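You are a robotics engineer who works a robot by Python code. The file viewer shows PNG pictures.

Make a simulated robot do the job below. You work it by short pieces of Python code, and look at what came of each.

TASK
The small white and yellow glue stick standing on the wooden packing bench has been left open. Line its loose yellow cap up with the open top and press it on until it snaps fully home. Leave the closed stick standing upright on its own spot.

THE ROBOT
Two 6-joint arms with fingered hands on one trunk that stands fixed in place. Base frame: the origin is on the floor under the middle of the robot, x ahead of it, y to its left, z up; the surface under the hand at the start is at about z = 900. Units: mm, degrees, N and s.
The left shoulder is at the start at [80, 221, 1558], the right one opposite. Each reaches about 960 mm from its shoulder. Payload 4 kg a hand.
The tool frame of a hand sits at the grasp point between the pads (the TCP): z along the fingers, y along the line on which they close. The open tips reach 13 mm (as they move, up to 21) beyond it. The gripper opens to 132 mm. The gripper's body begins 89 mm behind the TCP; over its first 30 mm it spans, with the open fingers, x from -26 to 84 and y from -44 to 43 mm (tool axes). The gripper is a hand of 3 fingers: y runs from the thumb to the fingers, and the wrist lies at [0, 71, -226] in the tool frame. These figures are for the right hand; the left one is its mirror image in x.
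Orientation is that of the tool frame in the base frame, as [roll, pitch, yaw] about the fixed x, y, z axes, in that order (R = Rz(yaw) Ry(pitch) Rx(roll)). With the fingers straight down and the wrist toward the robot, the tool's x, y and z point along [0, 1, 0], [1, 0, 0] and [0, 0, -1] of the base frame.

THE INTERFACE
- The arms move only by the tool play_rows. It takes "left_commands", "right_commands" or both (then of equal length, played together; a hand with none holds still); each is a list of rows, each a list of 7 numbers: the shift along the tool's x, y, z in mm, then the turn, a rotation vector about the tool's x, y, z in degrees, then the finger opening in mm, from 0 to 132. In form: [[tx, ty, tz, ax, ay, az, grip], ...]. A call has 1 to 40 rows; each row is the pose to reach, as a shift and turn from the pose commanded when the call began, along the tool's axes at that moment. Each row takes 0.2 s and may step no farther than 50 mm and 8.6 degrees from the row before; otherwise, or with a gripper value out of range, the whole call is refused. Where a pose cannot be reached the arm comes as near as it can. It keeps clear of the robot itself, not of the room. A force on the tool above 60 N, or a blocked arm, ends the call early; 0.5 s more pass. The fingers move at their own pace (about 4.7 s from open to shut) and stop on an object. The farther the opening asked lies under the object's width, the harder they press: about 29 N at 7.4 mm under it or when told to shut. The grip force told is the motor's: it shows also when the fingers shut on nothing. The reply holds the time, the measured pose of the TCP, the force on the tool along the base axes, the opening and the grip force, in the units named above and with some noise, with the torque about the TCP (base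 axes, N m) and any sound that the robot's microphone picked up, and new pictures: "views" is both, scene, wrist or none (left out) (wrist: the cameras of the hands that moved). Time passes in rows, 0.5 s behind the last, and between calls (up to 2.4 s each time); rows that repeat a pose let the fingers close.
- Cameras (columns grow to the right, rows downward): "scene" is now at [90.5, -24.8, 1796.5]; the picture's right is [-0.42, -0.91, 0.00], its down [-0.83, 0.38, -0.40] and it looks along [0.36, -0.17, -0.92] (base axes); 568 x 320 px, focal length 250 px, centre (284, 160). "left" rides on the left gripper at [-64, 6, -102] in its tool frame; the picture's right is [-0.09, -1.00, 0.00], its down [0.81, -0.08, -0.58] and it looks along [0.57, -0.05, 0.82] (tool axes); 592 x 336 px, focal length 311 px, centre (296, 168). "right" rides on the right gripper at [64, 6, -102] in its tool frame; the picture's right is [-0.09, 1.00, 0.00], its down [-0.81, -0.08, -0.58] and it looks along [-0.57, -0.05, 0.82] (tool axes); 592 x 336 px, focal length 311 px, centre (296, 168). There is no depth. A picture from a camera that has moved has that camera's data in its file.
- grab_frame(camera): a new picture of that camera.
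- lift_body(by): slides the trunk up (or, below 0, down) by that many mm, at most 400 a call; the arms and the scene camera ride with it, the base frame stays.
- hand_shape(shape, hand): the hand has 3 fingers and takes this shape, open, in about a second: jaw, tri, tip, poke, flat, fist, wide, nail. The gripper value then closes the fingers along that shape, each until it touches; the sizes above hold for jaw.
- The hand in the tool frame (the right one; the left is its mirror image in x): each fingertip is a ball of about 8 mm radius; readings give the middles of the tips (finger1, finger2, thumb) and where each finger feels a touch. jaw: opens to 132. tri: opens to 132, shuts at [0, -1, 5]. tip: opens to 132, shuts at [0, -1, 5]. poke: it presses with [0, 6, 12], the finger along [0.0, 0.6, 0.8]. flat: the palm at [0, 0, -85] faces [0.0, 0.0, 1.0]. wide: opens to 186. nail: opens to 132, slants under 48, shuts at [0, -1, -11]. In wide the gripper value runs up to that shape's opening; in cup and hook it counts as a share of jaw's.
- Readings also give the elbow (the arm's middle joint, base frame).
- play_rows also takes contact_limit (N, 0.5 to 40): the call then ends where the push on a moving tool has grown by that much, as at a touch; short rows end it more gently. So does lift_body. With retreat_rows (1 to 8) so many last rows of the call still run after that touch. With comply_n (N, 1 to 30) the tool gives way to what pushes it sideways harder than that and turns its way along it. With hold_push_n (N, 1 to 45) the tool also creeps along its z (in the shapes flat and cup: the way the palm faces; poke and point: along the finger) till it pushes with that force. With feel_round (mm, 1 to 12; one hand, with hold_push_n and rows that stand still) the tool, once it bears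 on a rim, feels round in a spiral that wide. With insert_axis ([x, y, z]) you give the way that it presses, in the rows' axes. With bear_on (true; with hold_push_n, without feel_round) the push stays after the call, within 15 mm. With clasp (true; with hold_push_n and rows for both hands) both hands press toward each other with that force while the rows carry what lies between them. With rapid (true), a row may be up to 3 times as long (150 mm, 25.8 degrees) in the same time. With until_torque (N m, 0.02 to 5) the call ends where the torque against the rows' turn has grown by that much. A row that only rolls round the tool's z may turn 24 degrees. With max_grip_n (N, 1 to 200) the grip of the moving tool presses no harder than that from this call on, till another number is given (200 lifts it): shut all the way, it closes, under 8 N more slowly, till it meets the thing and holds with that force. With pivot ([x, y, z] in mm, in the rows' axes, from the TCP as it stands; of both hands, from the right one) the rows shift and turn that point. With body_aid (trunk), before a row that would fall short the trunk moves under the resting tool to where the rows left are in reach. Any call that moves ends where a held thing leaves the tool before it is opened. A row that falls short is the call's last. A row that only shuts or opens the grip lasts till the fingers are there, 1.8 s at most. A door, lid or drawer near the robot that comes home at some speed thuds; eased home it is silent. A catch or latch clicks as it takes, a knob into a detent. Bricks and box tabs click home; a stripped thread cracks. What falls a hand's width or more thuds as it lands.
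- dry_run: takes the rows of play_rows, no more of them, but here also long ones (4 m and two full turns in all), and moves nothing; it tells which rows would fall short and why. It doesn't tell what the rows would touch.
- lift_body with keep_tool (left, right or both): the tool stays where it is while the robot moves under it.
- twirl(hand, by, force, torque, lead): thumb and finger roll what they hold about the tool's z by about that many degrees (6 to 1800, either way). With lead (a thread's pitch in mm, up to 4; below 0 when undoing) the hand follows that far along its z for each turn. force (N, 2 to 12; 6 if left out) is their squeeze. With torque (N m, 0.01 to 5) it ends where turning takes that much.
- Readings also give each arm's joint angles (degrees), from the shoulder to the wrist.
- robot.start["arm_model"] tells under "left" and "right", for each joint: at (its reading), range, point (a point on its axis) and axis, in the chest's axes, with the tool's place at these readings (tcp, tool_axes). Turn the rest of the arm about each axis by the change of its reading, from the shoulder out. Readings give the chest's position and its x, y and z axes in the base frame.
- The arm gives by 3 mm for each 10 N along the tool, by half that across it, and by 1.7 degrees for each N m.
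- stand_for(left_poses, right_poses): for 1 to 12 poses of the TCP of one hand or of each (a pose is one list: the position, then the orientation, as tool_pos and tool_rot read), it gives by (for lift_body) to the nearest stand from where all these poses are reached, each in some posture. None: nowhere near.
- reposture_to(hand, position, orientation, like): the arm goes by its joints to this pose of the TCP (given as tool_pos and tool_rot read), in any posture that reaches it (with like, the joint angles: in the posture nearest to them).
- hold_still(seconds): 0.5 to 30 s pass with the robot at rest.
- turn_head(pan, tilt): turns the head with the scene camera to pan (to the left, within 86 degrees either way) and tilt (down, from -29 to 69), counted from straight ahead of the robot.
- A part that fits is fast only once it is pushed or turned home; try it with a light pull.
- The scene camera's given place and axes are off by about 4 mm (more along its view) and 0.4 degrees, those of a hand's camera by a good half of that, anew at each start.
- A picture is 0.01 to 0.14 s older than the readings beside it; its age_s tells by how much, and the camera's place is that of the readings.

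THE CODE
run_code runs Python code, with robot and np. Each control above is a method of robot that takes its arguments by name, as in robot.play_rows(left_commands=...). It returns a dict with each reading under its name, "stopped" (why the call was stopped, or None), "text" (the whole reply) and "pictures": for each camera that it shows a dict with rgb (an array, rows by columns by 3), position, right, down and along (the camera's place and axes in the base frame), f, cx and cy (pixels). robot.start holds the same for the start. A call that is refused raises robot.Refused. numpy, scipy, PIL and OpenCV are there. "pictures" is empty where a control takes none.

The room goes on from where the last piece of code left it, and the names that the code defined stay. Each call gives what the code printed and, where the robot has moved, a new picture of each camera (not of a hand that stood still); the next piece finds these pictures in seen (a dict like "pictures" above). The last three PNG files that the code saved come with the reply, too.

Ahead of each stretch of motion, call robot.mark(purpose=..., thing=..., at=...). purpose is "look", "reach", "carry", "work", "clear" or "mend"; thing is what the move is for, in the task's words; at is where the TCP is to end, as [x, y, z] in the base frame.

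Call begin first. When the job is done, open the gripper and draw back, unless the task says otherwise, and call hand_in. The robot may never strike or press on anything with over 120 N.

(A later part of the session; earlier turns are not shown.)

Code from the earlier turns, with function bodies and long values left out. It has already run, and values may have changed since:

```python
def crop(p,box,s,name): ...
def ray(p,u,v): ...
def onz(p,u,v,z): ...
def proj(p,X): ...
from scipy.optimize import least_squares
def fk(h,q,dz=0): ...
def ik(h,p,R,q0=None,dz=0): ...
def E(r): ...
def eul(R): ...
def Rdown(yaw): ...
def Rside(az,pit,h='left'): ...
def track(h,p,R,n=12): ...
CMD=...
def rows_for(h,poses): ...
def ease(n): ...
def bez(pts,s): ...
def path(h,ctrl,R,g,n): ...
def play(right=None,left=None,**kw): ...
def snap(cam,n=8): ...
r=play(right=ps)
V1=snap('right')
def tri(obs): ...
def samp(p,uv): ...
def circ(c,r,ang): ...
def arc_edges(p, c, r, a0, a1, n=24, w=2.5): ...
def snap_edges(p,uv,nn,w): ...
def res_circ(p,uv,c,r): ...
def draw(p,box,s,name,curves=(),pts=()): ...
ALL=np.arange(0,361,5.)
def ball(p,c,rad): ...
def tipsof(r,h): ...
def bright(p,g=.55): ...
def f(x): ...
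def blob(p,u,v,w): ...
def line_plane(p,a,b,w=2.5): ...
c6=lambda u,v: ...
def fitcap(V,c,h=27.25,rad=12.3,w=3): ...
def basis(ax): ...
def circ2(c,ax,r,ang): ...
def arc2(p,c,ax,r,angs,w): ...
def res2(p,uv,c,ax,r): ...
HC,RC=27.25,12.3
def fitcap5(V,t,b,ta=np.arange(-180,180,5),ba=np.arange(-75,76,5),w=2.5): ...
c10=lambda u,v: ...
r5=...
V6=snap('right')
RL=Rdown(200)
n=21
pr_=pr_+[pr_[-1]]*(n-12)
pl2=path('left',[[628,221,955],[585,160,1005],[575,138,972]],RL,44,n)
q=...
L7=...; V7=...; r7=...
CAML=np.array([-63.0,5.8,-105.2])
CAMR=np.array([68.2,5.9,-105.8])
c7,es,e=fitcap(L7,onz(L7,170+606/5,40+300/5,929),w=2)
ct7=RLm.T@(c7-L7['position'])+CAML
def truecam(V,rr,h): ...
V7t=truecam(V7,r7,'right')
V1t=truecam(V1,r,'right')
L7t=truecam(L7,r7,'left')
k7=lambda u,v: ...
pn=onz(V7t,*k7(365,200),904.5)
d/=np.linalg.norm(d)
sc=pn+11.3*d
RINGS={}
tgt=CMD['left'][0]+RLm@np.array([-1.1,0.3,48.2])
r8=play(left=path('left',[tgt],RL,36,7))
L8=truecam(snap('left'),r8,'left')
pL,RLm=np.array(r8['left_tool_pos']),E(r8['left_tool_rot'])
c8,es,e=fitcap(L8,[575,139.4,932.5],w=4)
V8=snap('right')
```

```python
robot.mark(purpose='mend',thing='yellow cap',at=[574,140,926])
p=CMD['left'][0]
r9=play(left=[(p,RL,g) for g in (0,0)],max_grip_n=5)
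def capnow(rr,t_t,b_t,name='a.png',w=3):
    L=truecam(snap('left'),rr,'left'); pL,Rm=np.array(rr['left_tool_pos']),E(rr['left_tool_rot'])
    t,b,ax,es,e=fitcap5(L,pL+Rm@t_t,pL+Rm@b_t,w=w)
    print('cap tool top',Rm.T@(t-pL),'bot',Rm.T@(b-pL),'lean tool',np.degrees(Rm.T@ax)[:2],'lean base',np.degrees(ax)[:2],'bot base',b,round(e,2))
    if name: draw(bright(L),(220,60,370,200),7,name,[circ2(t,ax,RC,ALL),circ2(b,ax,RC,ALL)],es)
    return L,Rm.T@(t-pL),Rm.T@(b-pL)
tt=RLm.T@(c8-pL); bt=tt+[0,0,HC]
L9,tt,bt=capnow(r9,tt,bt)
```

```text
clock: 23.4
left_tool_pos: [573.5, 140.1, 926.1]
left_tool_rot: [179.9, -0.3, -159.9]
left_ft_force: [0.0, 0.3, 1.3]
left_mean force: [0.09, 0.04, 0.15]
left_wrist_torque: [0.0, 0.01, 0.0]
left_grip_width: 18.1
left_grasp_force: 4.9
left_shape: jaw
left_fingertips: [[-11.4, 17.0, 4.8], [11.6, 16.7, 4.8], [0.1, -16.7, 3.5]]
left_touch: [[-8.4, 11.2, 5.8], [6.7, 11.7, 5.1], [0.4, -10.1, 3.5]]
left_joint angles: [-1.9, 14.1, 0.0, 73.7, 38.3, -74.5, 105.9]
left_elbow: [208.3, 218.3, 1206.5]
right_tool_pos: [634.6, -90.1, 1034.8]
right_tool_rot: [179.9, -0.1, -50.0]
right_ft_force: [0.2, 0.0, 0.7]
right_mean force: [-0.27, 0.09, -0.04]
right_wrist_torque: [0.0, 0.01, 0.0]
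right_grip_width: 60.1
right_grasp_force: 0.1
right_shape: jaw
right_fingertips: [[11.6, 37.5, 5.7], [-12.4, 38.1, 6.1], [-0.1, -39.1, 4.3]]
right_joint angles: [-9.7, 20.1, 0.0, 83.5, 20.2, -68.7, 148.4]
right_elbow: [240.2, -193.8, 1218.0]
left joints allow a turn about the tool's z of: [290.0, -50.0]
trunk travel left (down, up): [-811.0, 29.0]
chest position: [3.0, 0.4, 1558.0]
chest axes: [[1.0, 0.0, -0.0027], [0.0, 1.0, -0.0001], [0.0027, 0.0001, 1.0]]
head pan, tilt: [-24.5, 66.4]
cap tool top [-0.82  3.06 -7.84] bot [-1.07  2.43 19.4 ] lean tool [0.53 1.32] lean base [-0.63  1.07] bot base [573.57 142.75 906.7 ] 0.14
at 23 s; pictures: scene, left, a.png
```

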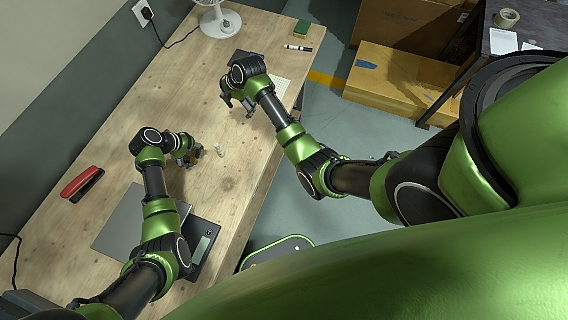

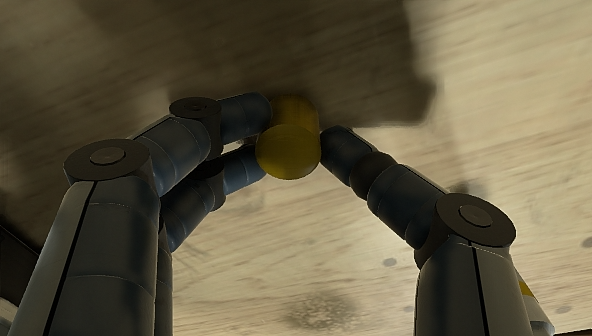

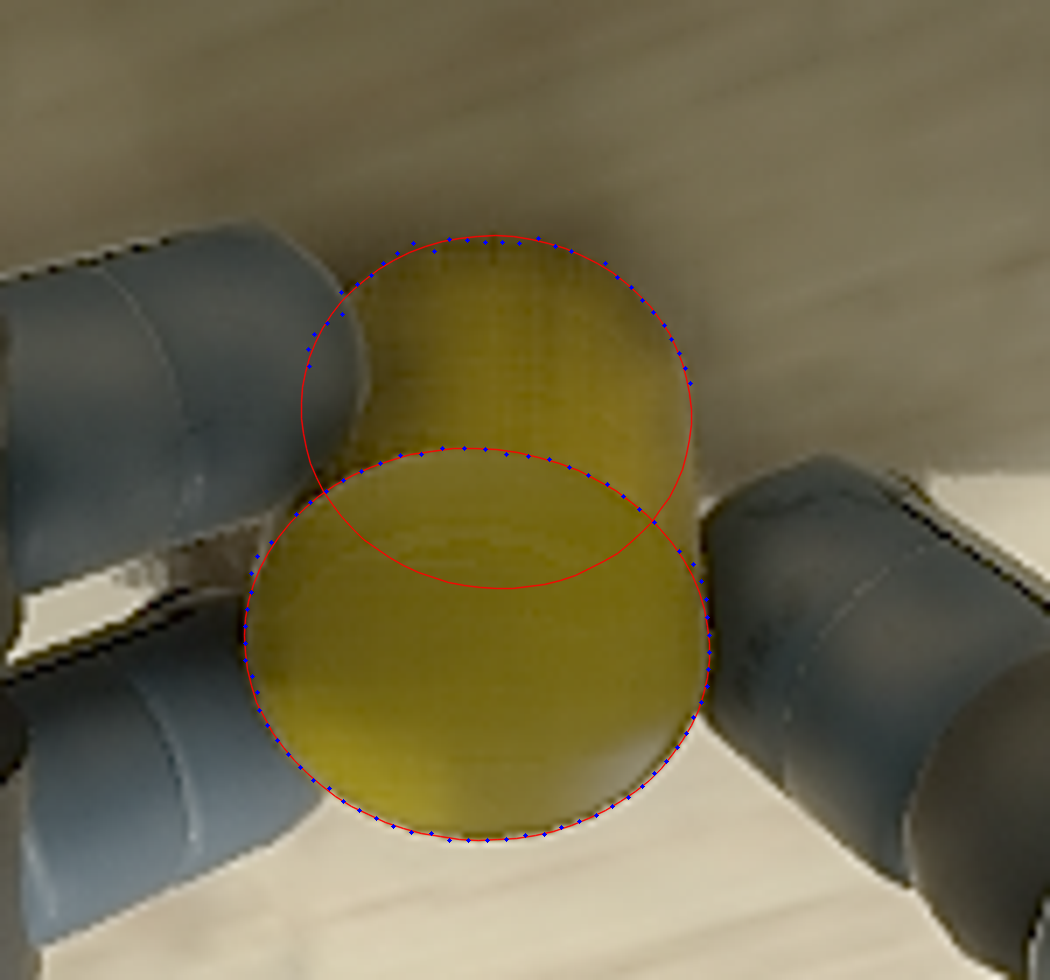

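```python
def brief(rr,h='left'):
    print('\n'.join(l for l in rr['text'].split('\n') if not l.startswith(('right' if h=='left' else 'left','chest','head','trunk')) and 'elbow' not in l and 'joints allow' not in l))
r10=robot.hold_still(seconds=2); brief(r10)
L10,tt,bt=capnow(r10,tt,bt)
```

```text
clock: 25.4
left_tool_pos: [573.5, 140.2, 926.1]
left_tool_rot: [179.9, -0.3, -159.9]
left_ft_force: [0.5, 0.9, 0.0]
left_mean force: [0.28, -0.21, 0.47]
left_wrist_torque: [-0.01, 0.0, 0.01]
left_grip_width: 17.8
left_grasp_force: 4.9
left_shape: jaw
left_fingertips: [[-11.4, 17.0, 4.8], [11.6, 16.7, 4.8], [0.1, -16.7, 3.5]]
left_touch: [[-8.0, 12.3, 5.0], [6.7, 12.4, 6.2], [-0.8, -9.8, 4.6]]
left_joint angles: [-1.9, 14.1, 0.0, 73.7, 38.3, -74.5, 105.9]
cap tool top [-0.89  2.75 -7.72] bot [-1.2   2.69 19.52] lean tool [0.64 0.12] lean base [-0.33 -0.1 ] bot base [573.59 143.13 906.58] 0.15
at 25 s; pictures: scene, a.png
```

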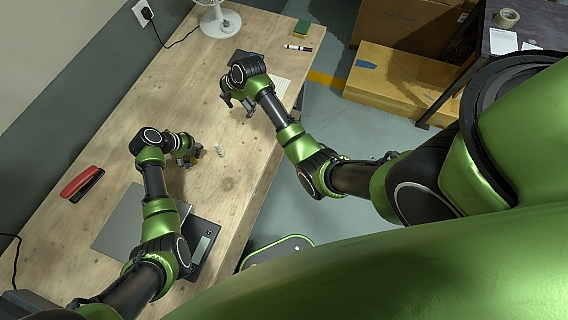

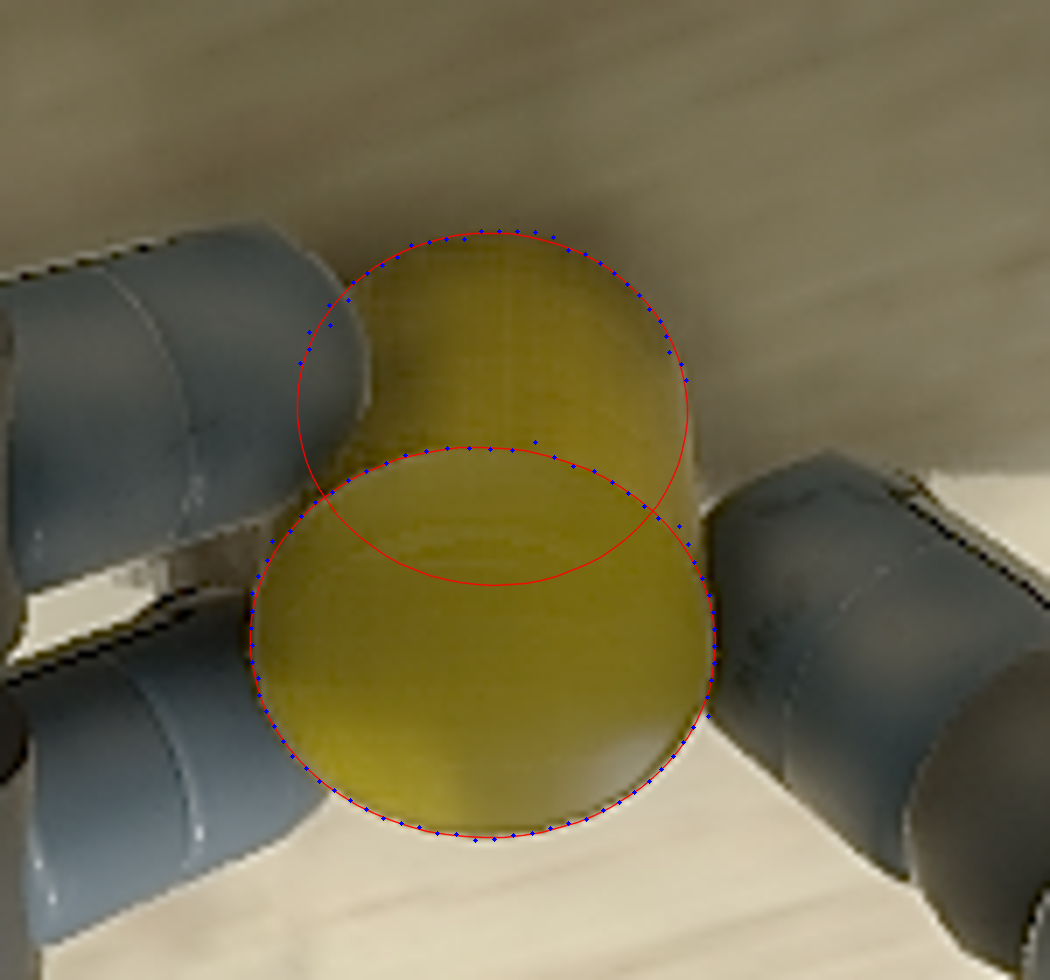

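```python
import io,contextlib
def lplay(ps,**kw):
    with contextlib.redirect_stdout(io.StringIO()): rr=play(left=ps,**kw)
    brief(rr); return rr
tgt=np.array([558.5,36.5,1011])-RL@bt
robot.mark(purpose='carry',thing='yellow cap',at=[float(v) for v in tgt])
p=CMD['left'][0]
r11=lplay([(p+[0,0,z],RL,0) for z in (4,12,22)])
L11,tt1,bt1=capnow(r11,tt,bt)
if not r11['stopped'] and np.linalg.norm(tt1-tt)<1.2 and np.linalg.norm(bt1-bt)<1.2:
    tt,bt=tt1,bt1
    p=CMD['left'][0]
    ps=path('left',[p+[0,0,90],tgt+[4,30,22],tgt],RL,0,13)
    for q_ in ps: print(q_[0])
    r12=lplay(ps)
    L12,tt,bt=capnow(r12,tt,bt)
    V12=snap('right'); crop(bright(V12,.8),(238,216,338,336),8,'b.png')
```

```text
clock: 26.6
left_tool_pos: [573.0, 140.3, 946.6]
left_tool_rot: [179.9, -0.4, -160.0]
left_ft_force: [0.0, -1.5, 0.2]
left_wrist_torque: [-0.01, -0.03, 0.01]
left_grip_width: 17.3
left_grasp_force: 5.3
left_shape: jaw
left_fingertips: [[-11.4, 17.0, 4.8], [11.6, 16.7, 4.8], [0.1, -16.7, 3.5]]
left_touch: [[-7.8, 11.9, 4.5], [7.4, 13.0, 4.5], [-0.2, -10.2, 4.2]]
left_joint angles: [-1.8, 13.7, 0.0, 77.9, 37.7, -77.5, 108.2]
cap tool top [-1.14  2.66 -7.3 ] bot [-1.52  2.35 19.95] lean tool [0.81 0.64] lean base [-0.57  0.36] bot base [573.48 143.02 926.65] 0.14
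[575.68 138.51 950.28]
[575.54 137.69 962.12]
[575.01 134.76 978.36]
[573.91 128.48 995.94]
[ 572.14  118.38 1012.2 ]
[ 569.8   104.92 1025.21]
[ 567.15   89.42 1033.99]
[ 564.51   73.65 1038.41]
[ 562.18   59.38 1039.1 ]
[ 560.38   47.9  1037.24]
[ 559.17   39.82 1034.25]
[ 558.51   35.12 1031.6 ]
[ 558.3    33.56 1030.52]
clock: 29.5
left_tool_pos: [557.0, 33.0, 1030.9]
left_tool_rot: [180.0, -0.1, -159.9]
left_ft_force: [-0.1, -0.8, -0.2]
left_wrist_torque: [0.0, 0.03, 0.01]
left_grip_width: 17.3
left_grasp_force: 4.6
left_shape: jaw
left_fingertips: [[-11.4, 17.0, 4.8], [11.6, 16.7, 4.8], [0.1, -16.7, 3.5]]
left_touch: [[-8.5, 11.7, 4.9], [6.8, 12.0, 5.3], [0.2, -10.4, 4.5]]
left_joint angles: [-15.0, 13.8, 0.0, 91.9, 32.2, -81.3, 127.1]
cap tool top [-0.98  2.65 -7.48] bot [-1.34  2.34 19.76] lean tool [0.77 0.66] lean base [-0.86  0.39] bot base [ 557.43   35.64 1011.14] 0.15
at 30 s; pictures: scene, left, a.png, b.png
```

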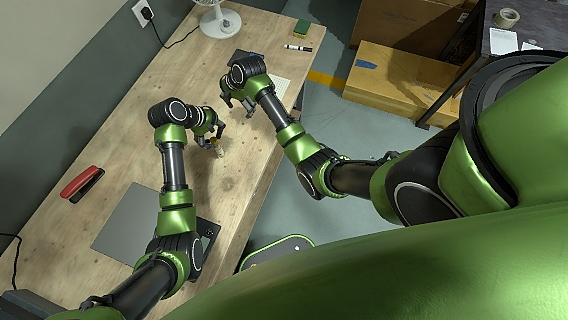

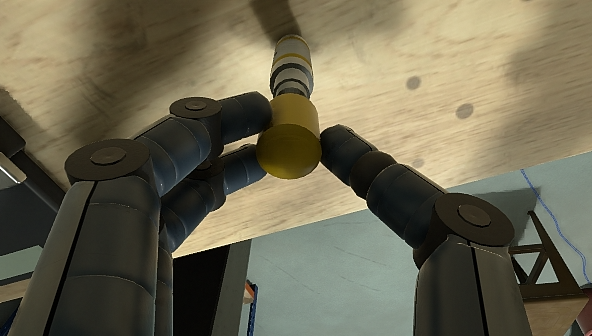

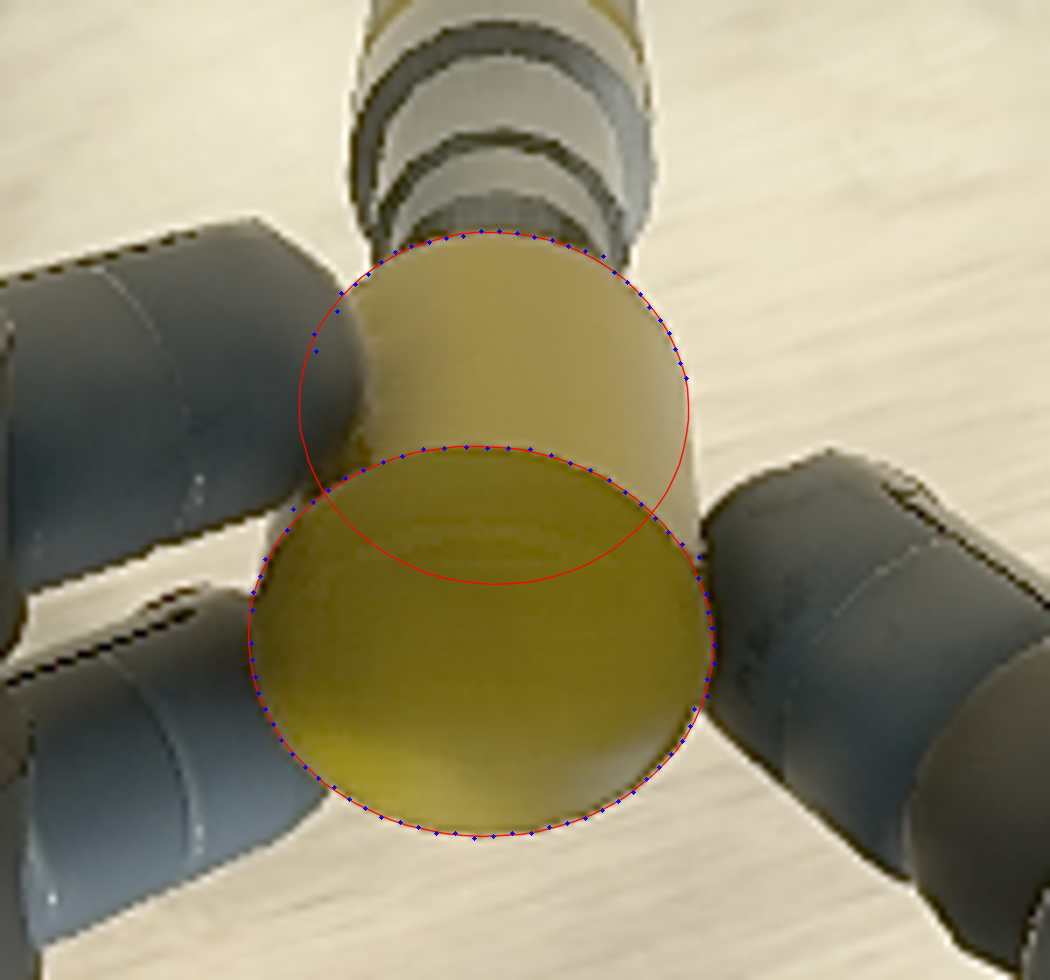

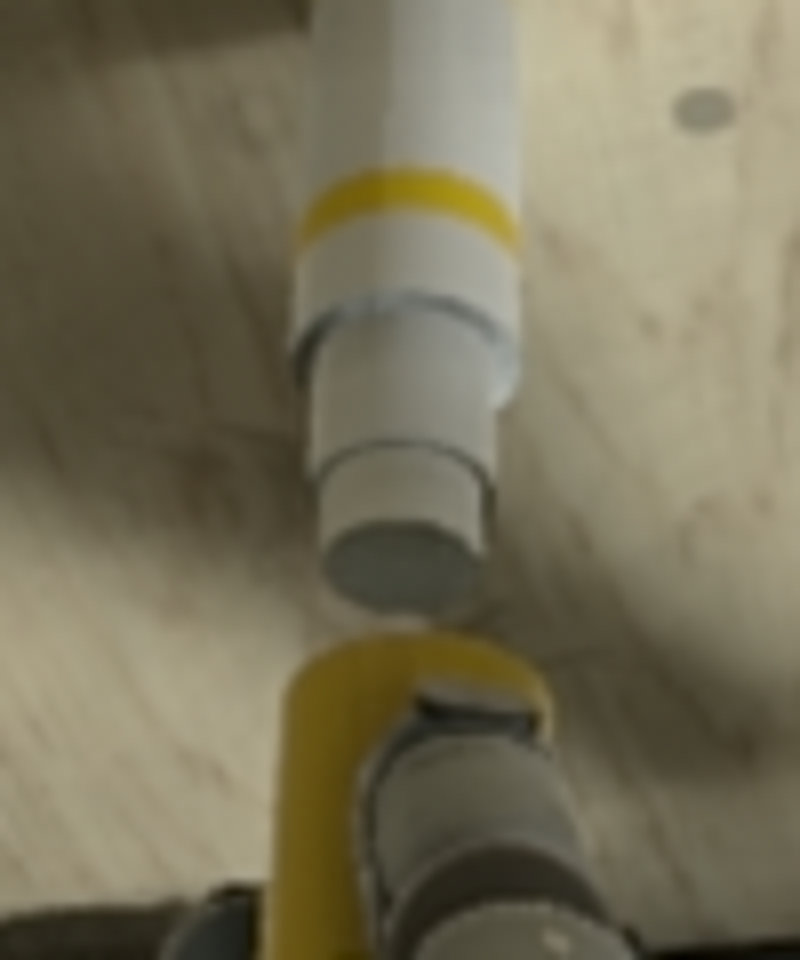

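```python
def side_mid(V,c,rad,zs,w=2.0):
    # lateral offset and half width of a vertical cylinder's silhouette at heights zs
    d=np.array([c[0],c[1],0])-V['position']*[1,1,0]; d/=np.linalg.norm(d); lat=np.cross([0,0,1],d); out=[]
    for z in zs:
        o=[]
        for sg in (-1,1):
            s=np.arange(-w,w,.03)+rad; X=np.array([c[0],c[1],z])+np.outer(sg*s,lat)
            pr=np.mean([samp(V,proj(V,X+[0,0,dz])) for dz in np.linspace(-1,1,7)],0); g=np.linalg.norm(np.gradient(pr,axis=0),axis=1)
            o.append(sg*s[g.argmax()])
        out.append([z,(o[0]+o[1])/2,(o[1]-o[0])/2,o[0],o[1]])
    return np.array(out),lat
def ringfit(V,c,rad,a=100,w=1.5,free=False):
    c=np.array(c,float); c0=c.copy(); d=(c-V['position'])*[1,1,0]; d/=np.linalg.norm(d); lat=np.cross([0,0,1],d)
    for it in range(3):
        ee=arc_edges(V,c,rad,-a,a,40,w); w=1.0
        s=least_squares(lambda x:np.r_[res_circ(V,ee,c+lat*x[0]+[0,0,x[1]],x[2]),(x[2]-rad)*(0 if free else 10)],[0,0,rad],loss='soft_l1',f_scale=.2)
        c=c+lat*s.x[0]+[0,0,s.x[1]]; rad=s.x[2]
    return c,rad,(c-c0)@lat,ee
def zfrom(V,sc,rad,u,v):
    d=(np.array([sc[0],sc[1],0])-V['position'])*[1,1,0]; d/=np.linalg.norm(d); o,dd=ray(V,u,v); k=((np.array([sc[0],sc[1],0])-rad*d-o)@d)/(dd@d); return (o+k*dd)[2]
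V12t=dict(V7t); V12t['rgb']=V12['rgb']; sR=np.array([556.6,35.2])
for rad,zs in ((12,[925,935,945,965]),(9.4,[978,981,984]),(8,[990,992,994])):
    print(side_mid(V12t,sR,rad,zs,1.2)[0])
o,latR=side_mid(V12t,sR,12.3,[1010,1011,1012,1016,1020,1025,1030],3); print(o,latR)
z=zfrom(V12t,sR,12.3,238+418/8,216+632/8); c,rad,l,ee=ringfit(V12t,np.r_[sR,z]+latR*1.4,12.3,85); print('cap',c,(c[:2]-sR)@latR[:2])
draw(bright(V12t,.8),(238,216,338,336),8,'b.png',[circ(c,12.3,ALL),np.array([[*sR,905],[*sR,1030]])],[ee])
sL=np.array([557.43,35.64]); cs=[]
for nm,v,rad,a in (('sh',21,12,95),('nk',130,9.4,80),('top',192,8,55)):
    z=zfrom(L12,sL,rad,220+500/7,60+v/7); c,rad,l,ee=ringfit(L12,np.r_[sL,z],rad,a,free=nm!='top'); print(nm,c,rad,l); cs.append(circ(c,rad,ALL))
o,latL=side_mid(L12,sL,12,[925,935,945,955,965],1.5); print(o,latL)
draw(bright(L12,.8),(250,25,330,115),11,'a.png',cs+[np.array([[*sL,905],[*sL,1030]])])
```

```text
[[925.    -0.45  12.72 -13.17  12.27]
 [935.    -0.08  12.8  -12.87  12.72]
 [945.     0.3   12.12 -11.82  12.42]
 [965.    -0.17  12.2  -12.36  12.03]]
[[978.    -0.27   9.55  -9.82   9.28]
 [981.    -0.21   9.49  -9.7    9.28]
 [984.    -0.83   9.06  -9.88   8.23]]
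[[990.    -0.39   7.97  -8.36   7.58]
 [992.    -0.33   8.03  -8.36   7.7 ]
 [994.    -0.3    7.1   -7.4    6.8 ]]
[[1010.      1.6    12.61  -11.01   14.22]
 [1011.      1.06   12.04  -10.98   13.11]
 [1012.      1.03   11.95  -10.92   12.99]
 [1016.      2.08   13.03  -10.95   15.12]
 [1020.      2.08   13.18  -11.1    15.27]
 [1025.      2.11   13.    -10.89   15.12]
 [1030.      0.61   12.13  -11.52   12.75]] [-0.84 -0.54  0.  ]
cap [ 555.28   34.34 1009.93] 1.5715128202298896
sh [557.49  35.51 968.67] 12.155100468519072 0.14234251159340627
nk [557.48  35.52 984.98] 9.40272623337982 0.13264060876444808
top [557.49  35.5  993.29] 7.984402721666971 0.15392158780131368
[[925.    -0.08  12.74 -12.81  12.66]
 [935.     0.01  12.83 -12.81  12.84]
 [945.     0.09  12.96 -12.87  13.05]
 [955.    -0.04  12.71 -12.75  12.66]
 [965.     0.26  12.38 -12.12  12.63]] [ 0.4  -0.92  0.  ]
at 30 s; pictures: b.png, a.png
```

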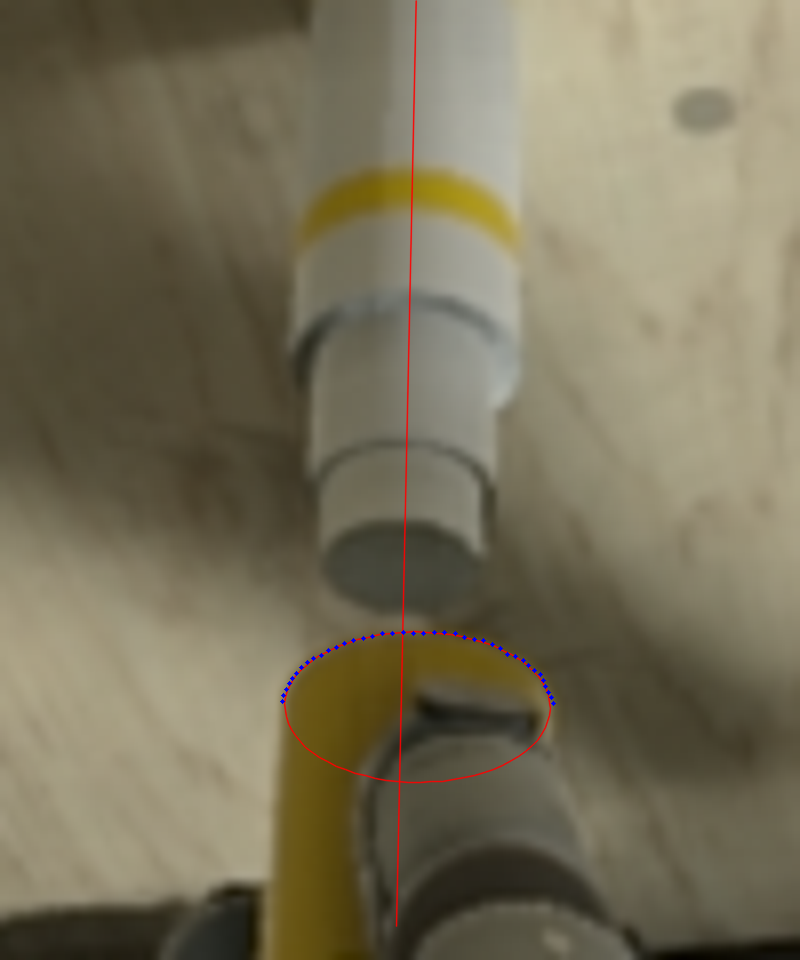

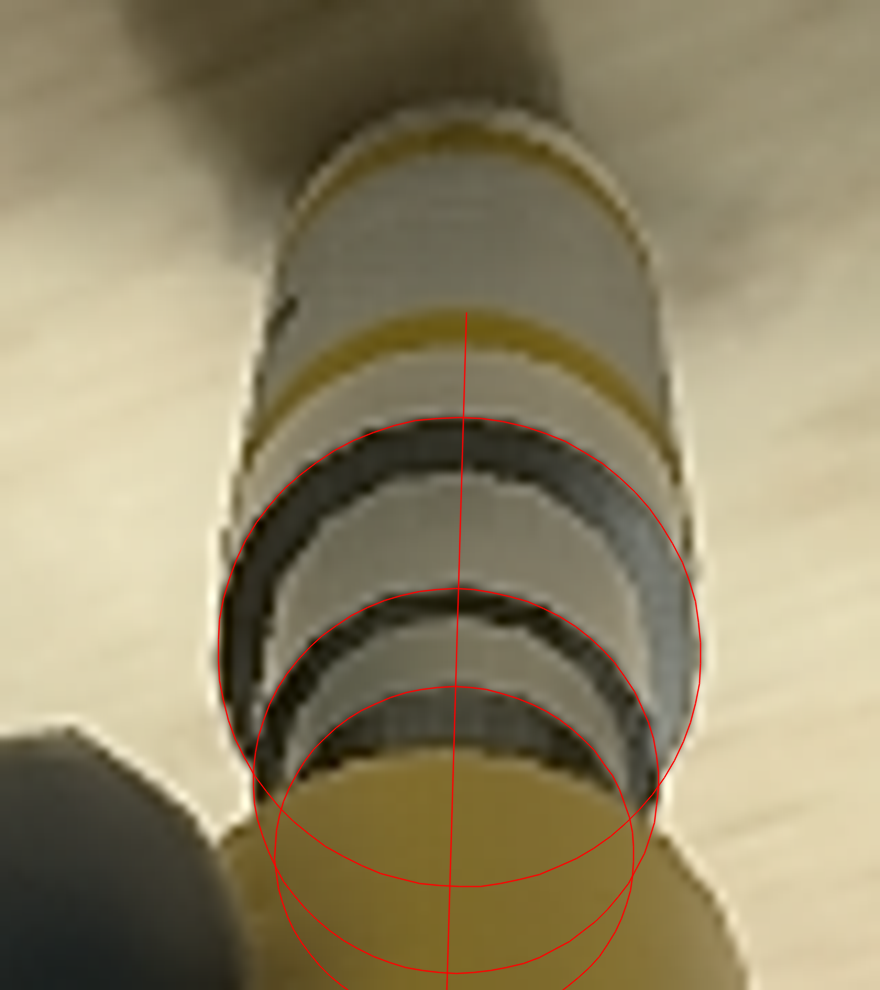

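```python
def align(rr,zc,show=True):
    global tt,bt
    L,tt,bt=capnow(rr,tt,bt,name=None,w=2.5)
    b=np.array(rr['left_tool_pos'])+E(rr['left_tool_rot'])@bt
    V=dict(V7t); V['rgb']=snap('right')['rgb']
    # cap rim in the right camera
    zs=np.arange(zc-6,zc+6,.1); dR=np.cross(latR,[0,0,1]); pr=samp(V,proj(V,np.array([[*sR,z] for z in zs])-12.3*dR))
    z=zs[np.gradient(pr[:,0]-pr[:,2]).argmax()]
    c,rad,l,ee=ringfit(V,np.r_[sR,z],12.3,85,w=2.5)
    o,_=side_mid(V,sR,12.3,[z+1,z+3,z+6,z+10],2.5)
    o2,_=side_mid(V,sR,12.2,[957,963,966],1.5)
    print('R: cap z',c[2].round(2),'lat',round(l,2),'left edges',o[:,3],'right',o[:,4],'stick lat',o2[:,1])
    # shoulder in the left camera
    zsh=b[2]-(c[2]-971.0)
    cs,rads,ls,e2=ringfit(L,np.r_[b[:2],zsh],12.15,95,w=2.5)
    print('L: stick lat',round(ls,2),'z misfit',round(cs[2]-zsh,2))
    if show:
        draw(bright(V,.8),(248,226,328,326),10,'b.png',[np.array([[*sR,905],[*sR,1030]])],[ee])
        draw(bright(L,.8),(235,40,345,185),7,'a.png',[np.array([[*b[:2],905],[*b[:2],1030]])],[e2])
    return L,V
robot.mark(purpose='carry',thing='yellow cap',at=[558.8,33.6,1017.5])
tgt=CMD['left'][0]+[1.75,0.6,-13.5]
r13=lplay(path('left',[tgt+[0,0,7],tgt],RL,0,5))
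L13,V13=align(r13,997.5)
```

```text
clock: 30.8
left_tool_pos: [558.0, 33.1, 1018.9]
left_tool_rot: [180.0, -0.1, -159.9]
left_ft_force: [0.3, -0.6, -0.4]
left_wrist_torque: [-0.01, -0.03, -0.02]
left_grip_width: 17.3
left_grasp_force: 4.9
left_shape: jaw
left_fingertips: [[-11.4, 17.0, 4.8], [11.6, 16.7, 4.8], [0.1, -16.7, 3.5]]
left_touch: [[-8.5, 12.3, 5.0], [6.8, 12.0, 4.9], [-0.2, -10.2, 4.3]]
left_joint angles: [-14.9, 13.7, 0.0, 89.8, 32.5, -79.5, 125.9]
cap tool top [-1.05  2.48 -7.64] bot [-1.51  2.27 19.61] lean tool [0.96 0.42] lean base [-0.95  0.1 ] bot base [558.6   35.74 999.29] 0.15
R: cap z 996.8 lat -0.47 left edges [-11.72 -12.11 -12.26 -12.32] right [11.33 13.01 14.21 14.78] stick lat [-0.5  -0.15 -0.14]
L: stick lat 0.0 z misfit 0.68
at 31 s; pictures: scene, left, b.png, a.png
```

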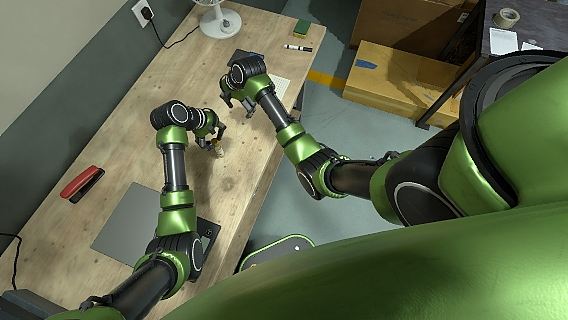

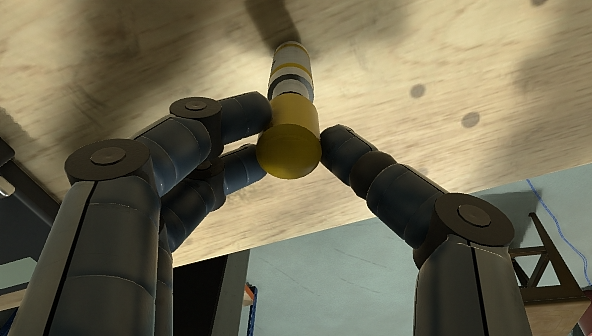

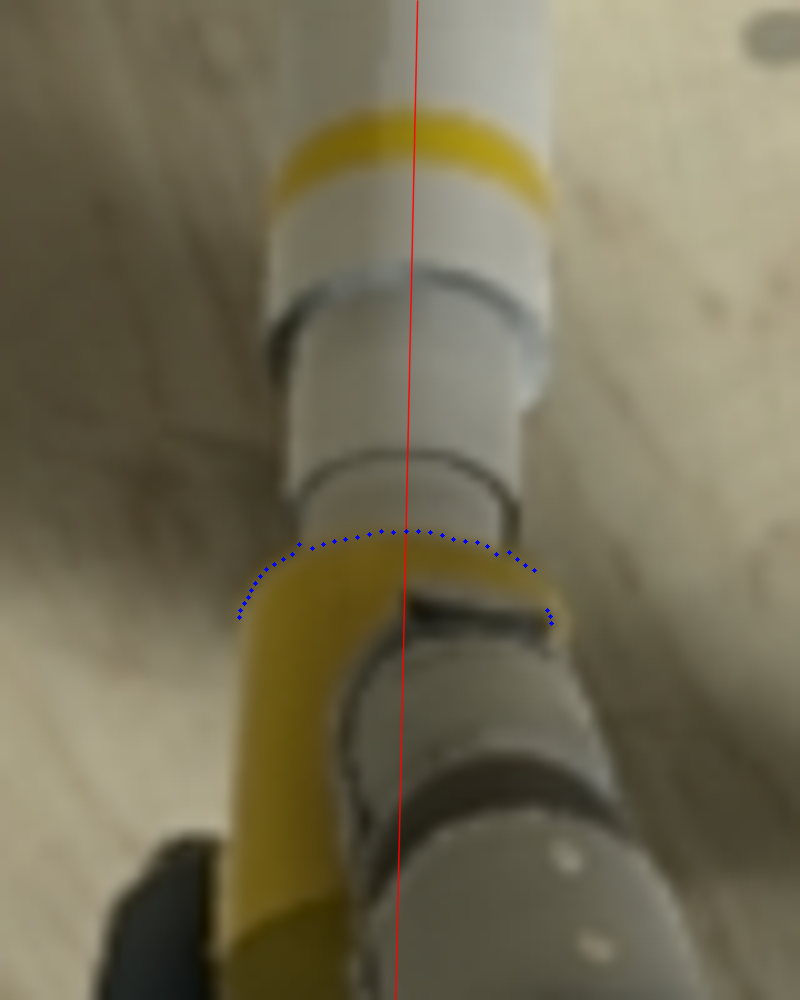

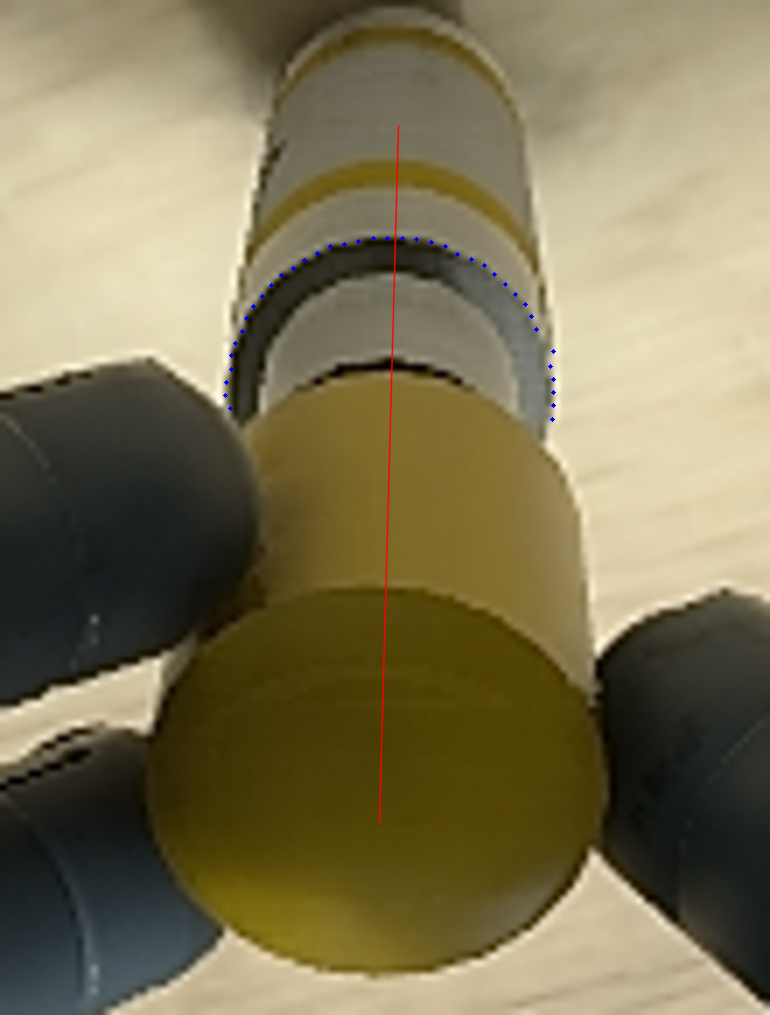

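```python
robot.mark(purpose='work',thing='yellow cap',at=[558.2,33.2,993])
p=CMD['left'][0]+[0.2,0.1,0]; XY=p[:2].copy()
r14=lplay([(p-[0,0,z],RL,0) for z in np.arange(2,27,2)],contact_limit=2.5)
L14,V14=align(r14,r14['left_tool_pos'][2]-22)
```

```text
clock: 32.8
left_tool_pos: [558.5, 35.1, 1006.8]
left_tool_rot: [180.0, -0.1, -159.9]
left_ft_force: [0.1, 0.5, 0.5]
left_wrist_torque: [0.0, 0.02, 0.02]
left_grip_width: 17.3
left_grasp_force: 5.4
left_shape: jaw
left_fingertips: [[-11.4, 17.0, 4.8], [11.6, 16.7, 4.8], [0.1, -16.7, 3.5]]
left_touch: [[-7.9, 12.4, 5.1], [7.0, 11.9, 5.4], [-0.5, -10.5, 4.0]]
left_joint angles: [-14.9, 13.5, 0.0, 88.2, 32.7, -78.0, 124.8]
stopped in row 7 (left hand): the force on the tool changed by as much as was asked; the commanded pose now lies on the row's line, as far along as the tool got
cap tool top [-0.77  2.65 -7.62] bot [-2.15  2.52 19.6 ] lean tool [2.9  0.27] lean base [-2.72 -0.71] bot base [559.62  38.19 987.2 ] 0.16
R: cap z 985.97 lat -0.79 left edges [-13.37 -13.25 -13.04 -11.81] right [11.99 13.34 14.69 14.21] stick lat [-0.56 -0.24 -0.17]
L: stick lat 0.21 z misfit 3.24
at 33 s; pictures: scene, left, b.png, a.png
```

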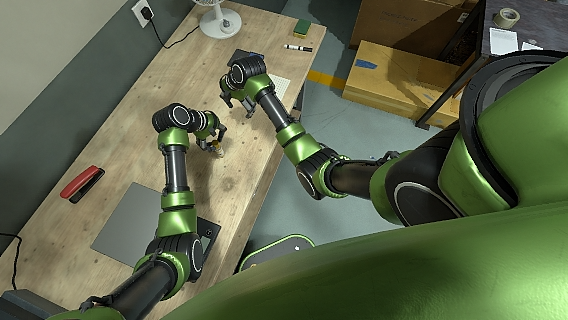

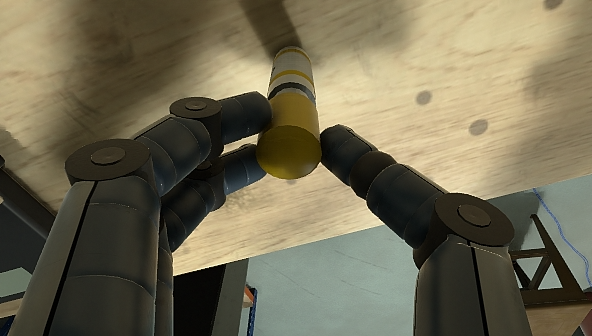

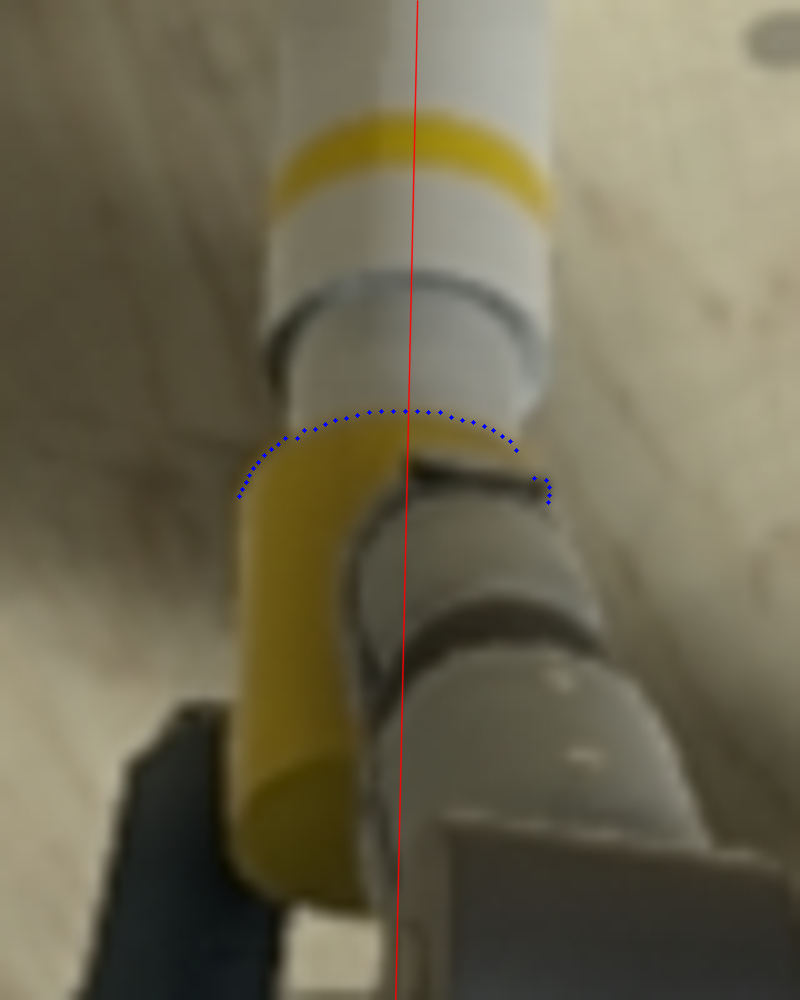

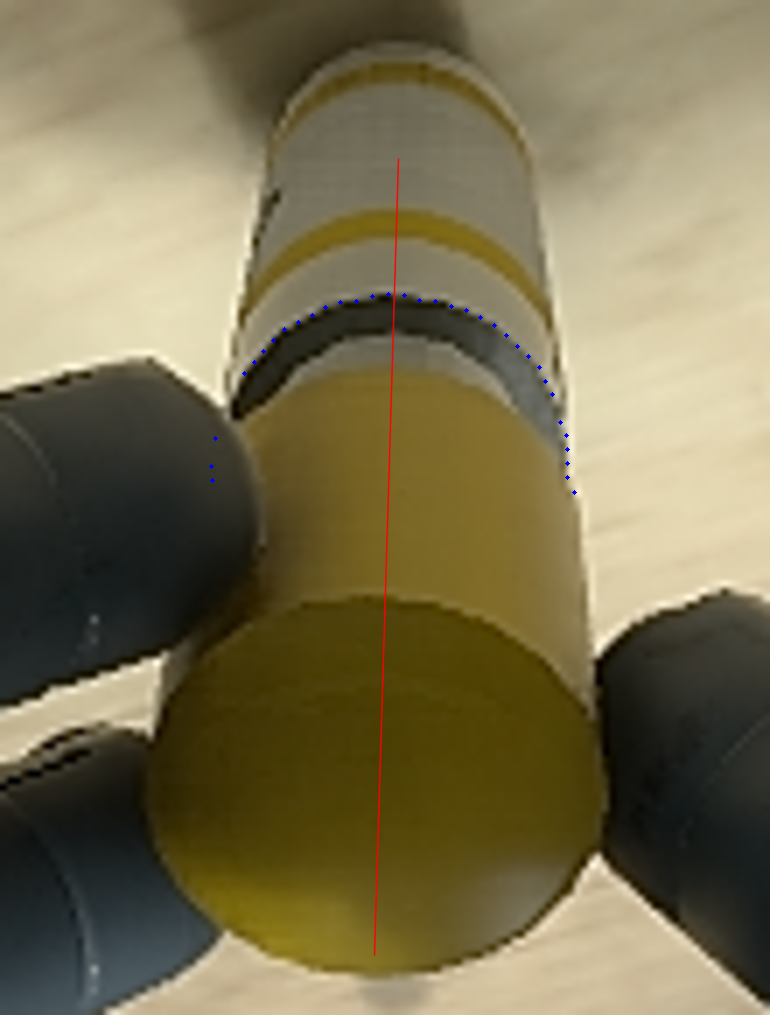

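```python
robot.mark(purpose='work',thing='yellow cap',at=[558.5,35,992])
p=CMD['left'][0]
r15=lplay([(p-[0,0,z],RL,0) for z in (1,2,3,4.5,6,7.5,9,10.5,12,13.5,15)],contact_limit=3.5)
L15,V15=align(r15,r15['left_tool_pos'][2]-21)
```

```text
clock: 35.4
left_tool_pos: [559.1, 33.5, 994.1]
left_tool_rot: [180.0, 0.0, -159.9]
left_ft_force: [0.8, -0.2, 0.7]
left_wrist_torque: [0.02, 0.01, 0.0]
left_grip_width: 17.3
left_grasp_force: 4.7
left_shape: jaw
left_fingertips: [[-11.4, 17.0, 4.8], [11.6, 16.7, 4.8], [0.1, -16.7, 3.5]]
left_touch: [[-8.2, 12.2, 5.1], [7.1, 12.1, 4.5], [-0.1, -9.8, 4.5]]
left_joint angles: [-14.9, 13.4, 0.0, 86.2, 32.9, -76.2, 123.7]
cap tool top [-0.62  2.65 -7.83] bot [-1.26  2.6  19.41] lean tool [1.35 0.1 ] lean base [-1.3  -0.37] bot base [559.39  36.37 974.69] 0.15
R: cap z 971.55 lat -0.31 left edges [-13.04 -13.07 -13.07 -12.86] right [12.32 12.83 14.03 13.43] stick lat [-0.17 -0.12 -0.75]
L: stick lat 0.07 z misfit 0.55
at 35 s; pictures: scene, left, b.png, a.png
```

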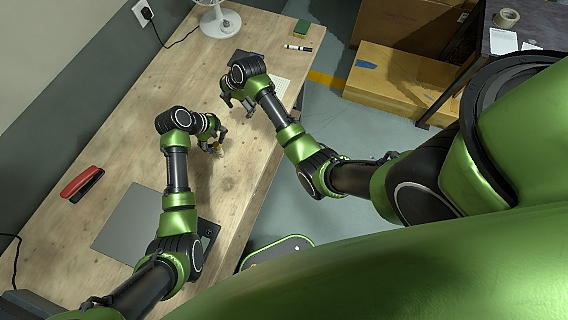

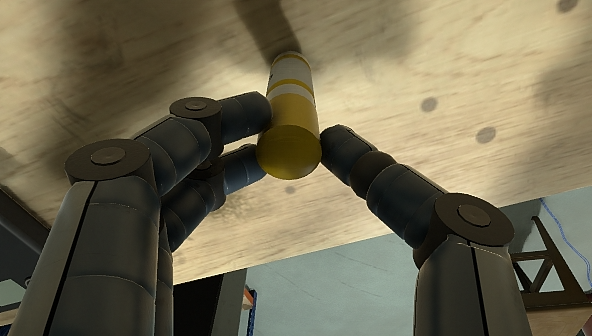

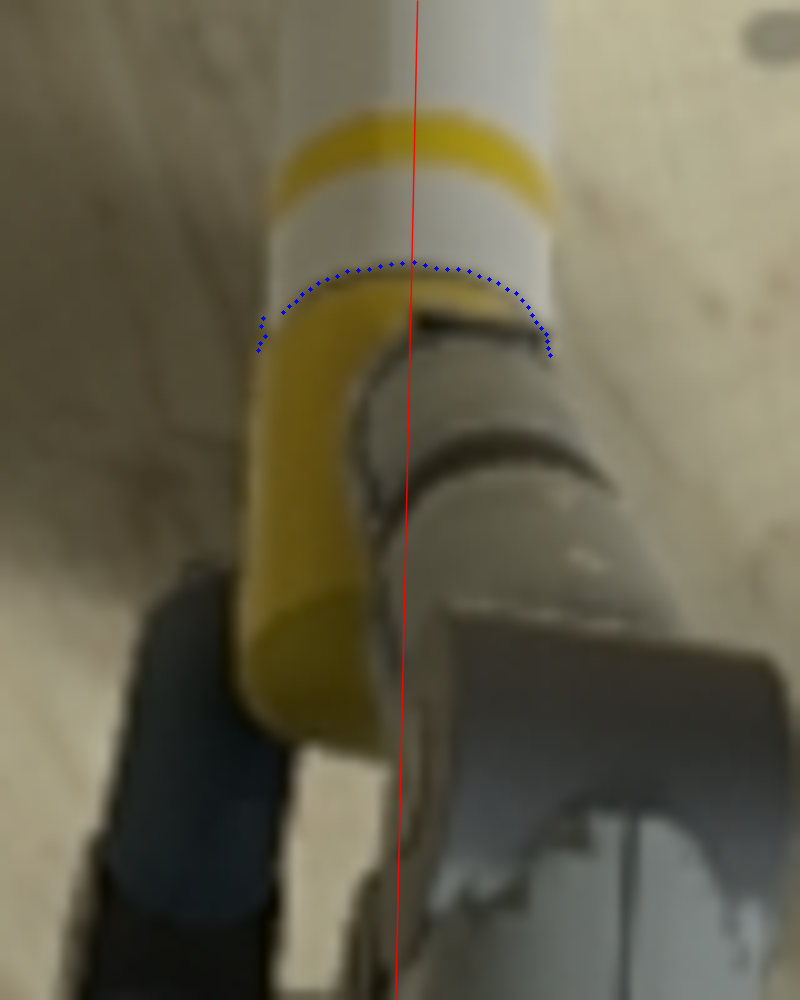

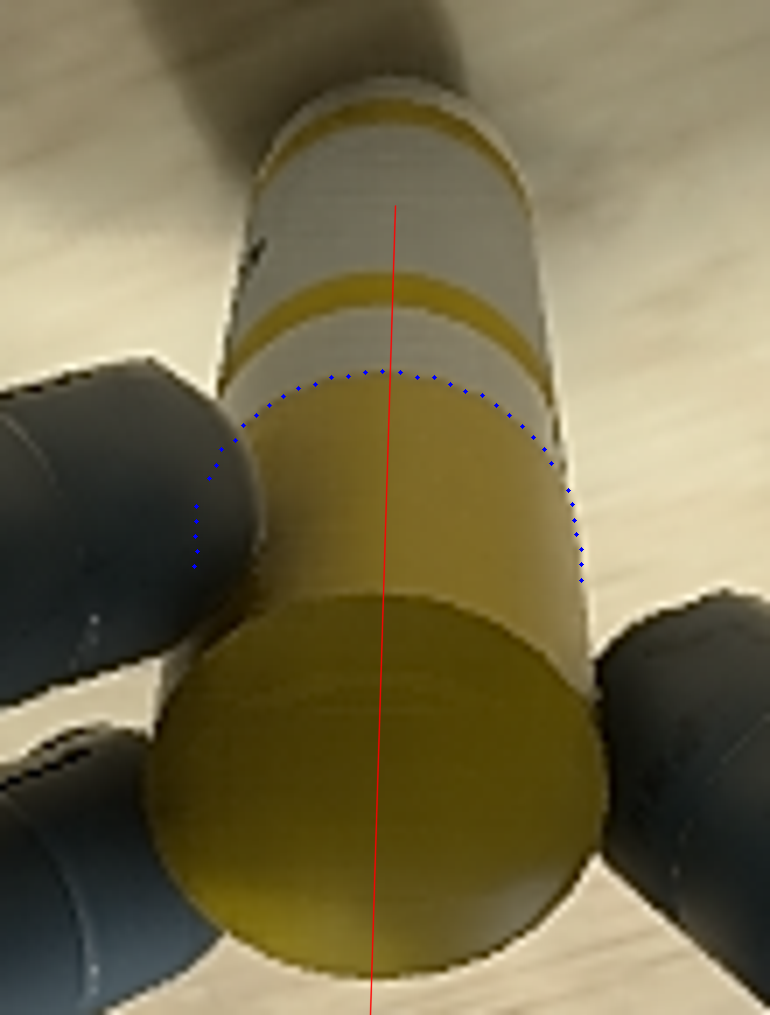

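```python
robot.mark(purpose='work',thing='yellow cap',at=[559,33.5,989])
p=CMD['left'][0]
r16=lplay([(p-[0,0,z],RL,0) for z in (1,2,3,4,5,6,7,8,9)],contact_limit=18,max_grip_n=12)
L16,V16=align(r16,971.5)
```

```text
clock: 37.6
left_tool_pos: [559.5, 33.5, 990.7]
left_tool_rot: [-179.7, 0.0, -159.9]
left_ft_force: [0.4, 0.5, 14.4]
left_wrist_torque: [0.04, -0.01, 0.04]
left_grip_width: 18.3
left_grasp_force: 11.9
left_shape: jaw
left_fingertips: [[-11.3, 16.2, 5.5], [11.5, 16.4, 3.8], [0.1, -16.7, 3.5]]
left_touch: [[-8.9, 11.7, 5.5], [8.6, 11.7, 4.7], [0.3, -11.0, 4.0]]
left_joint angles: [-14.9, 13.5, 0.0, 85.3, 33.1, -75.3, 123.2]
heard: snap
cap tool top [-1.11  2.48 -9.68] bot [-1.32  2.95 17.57] lean tool [ 0.43 -0.98] lean base [-0.17 -0.79] bot base [559.76  36.64 973.12] 0.14
R: cap z 970.59 lat -0.54 left edges [-13.49 -13.4  -13.22 -13.22] right [12.5  13.34 14.12 11.06] stick lat [-0.75 -0.51 -1.02]
L: stick lat 0.2 z misfit -0.8
at 38 s; pictures: scene, left, b.png, a.png
```

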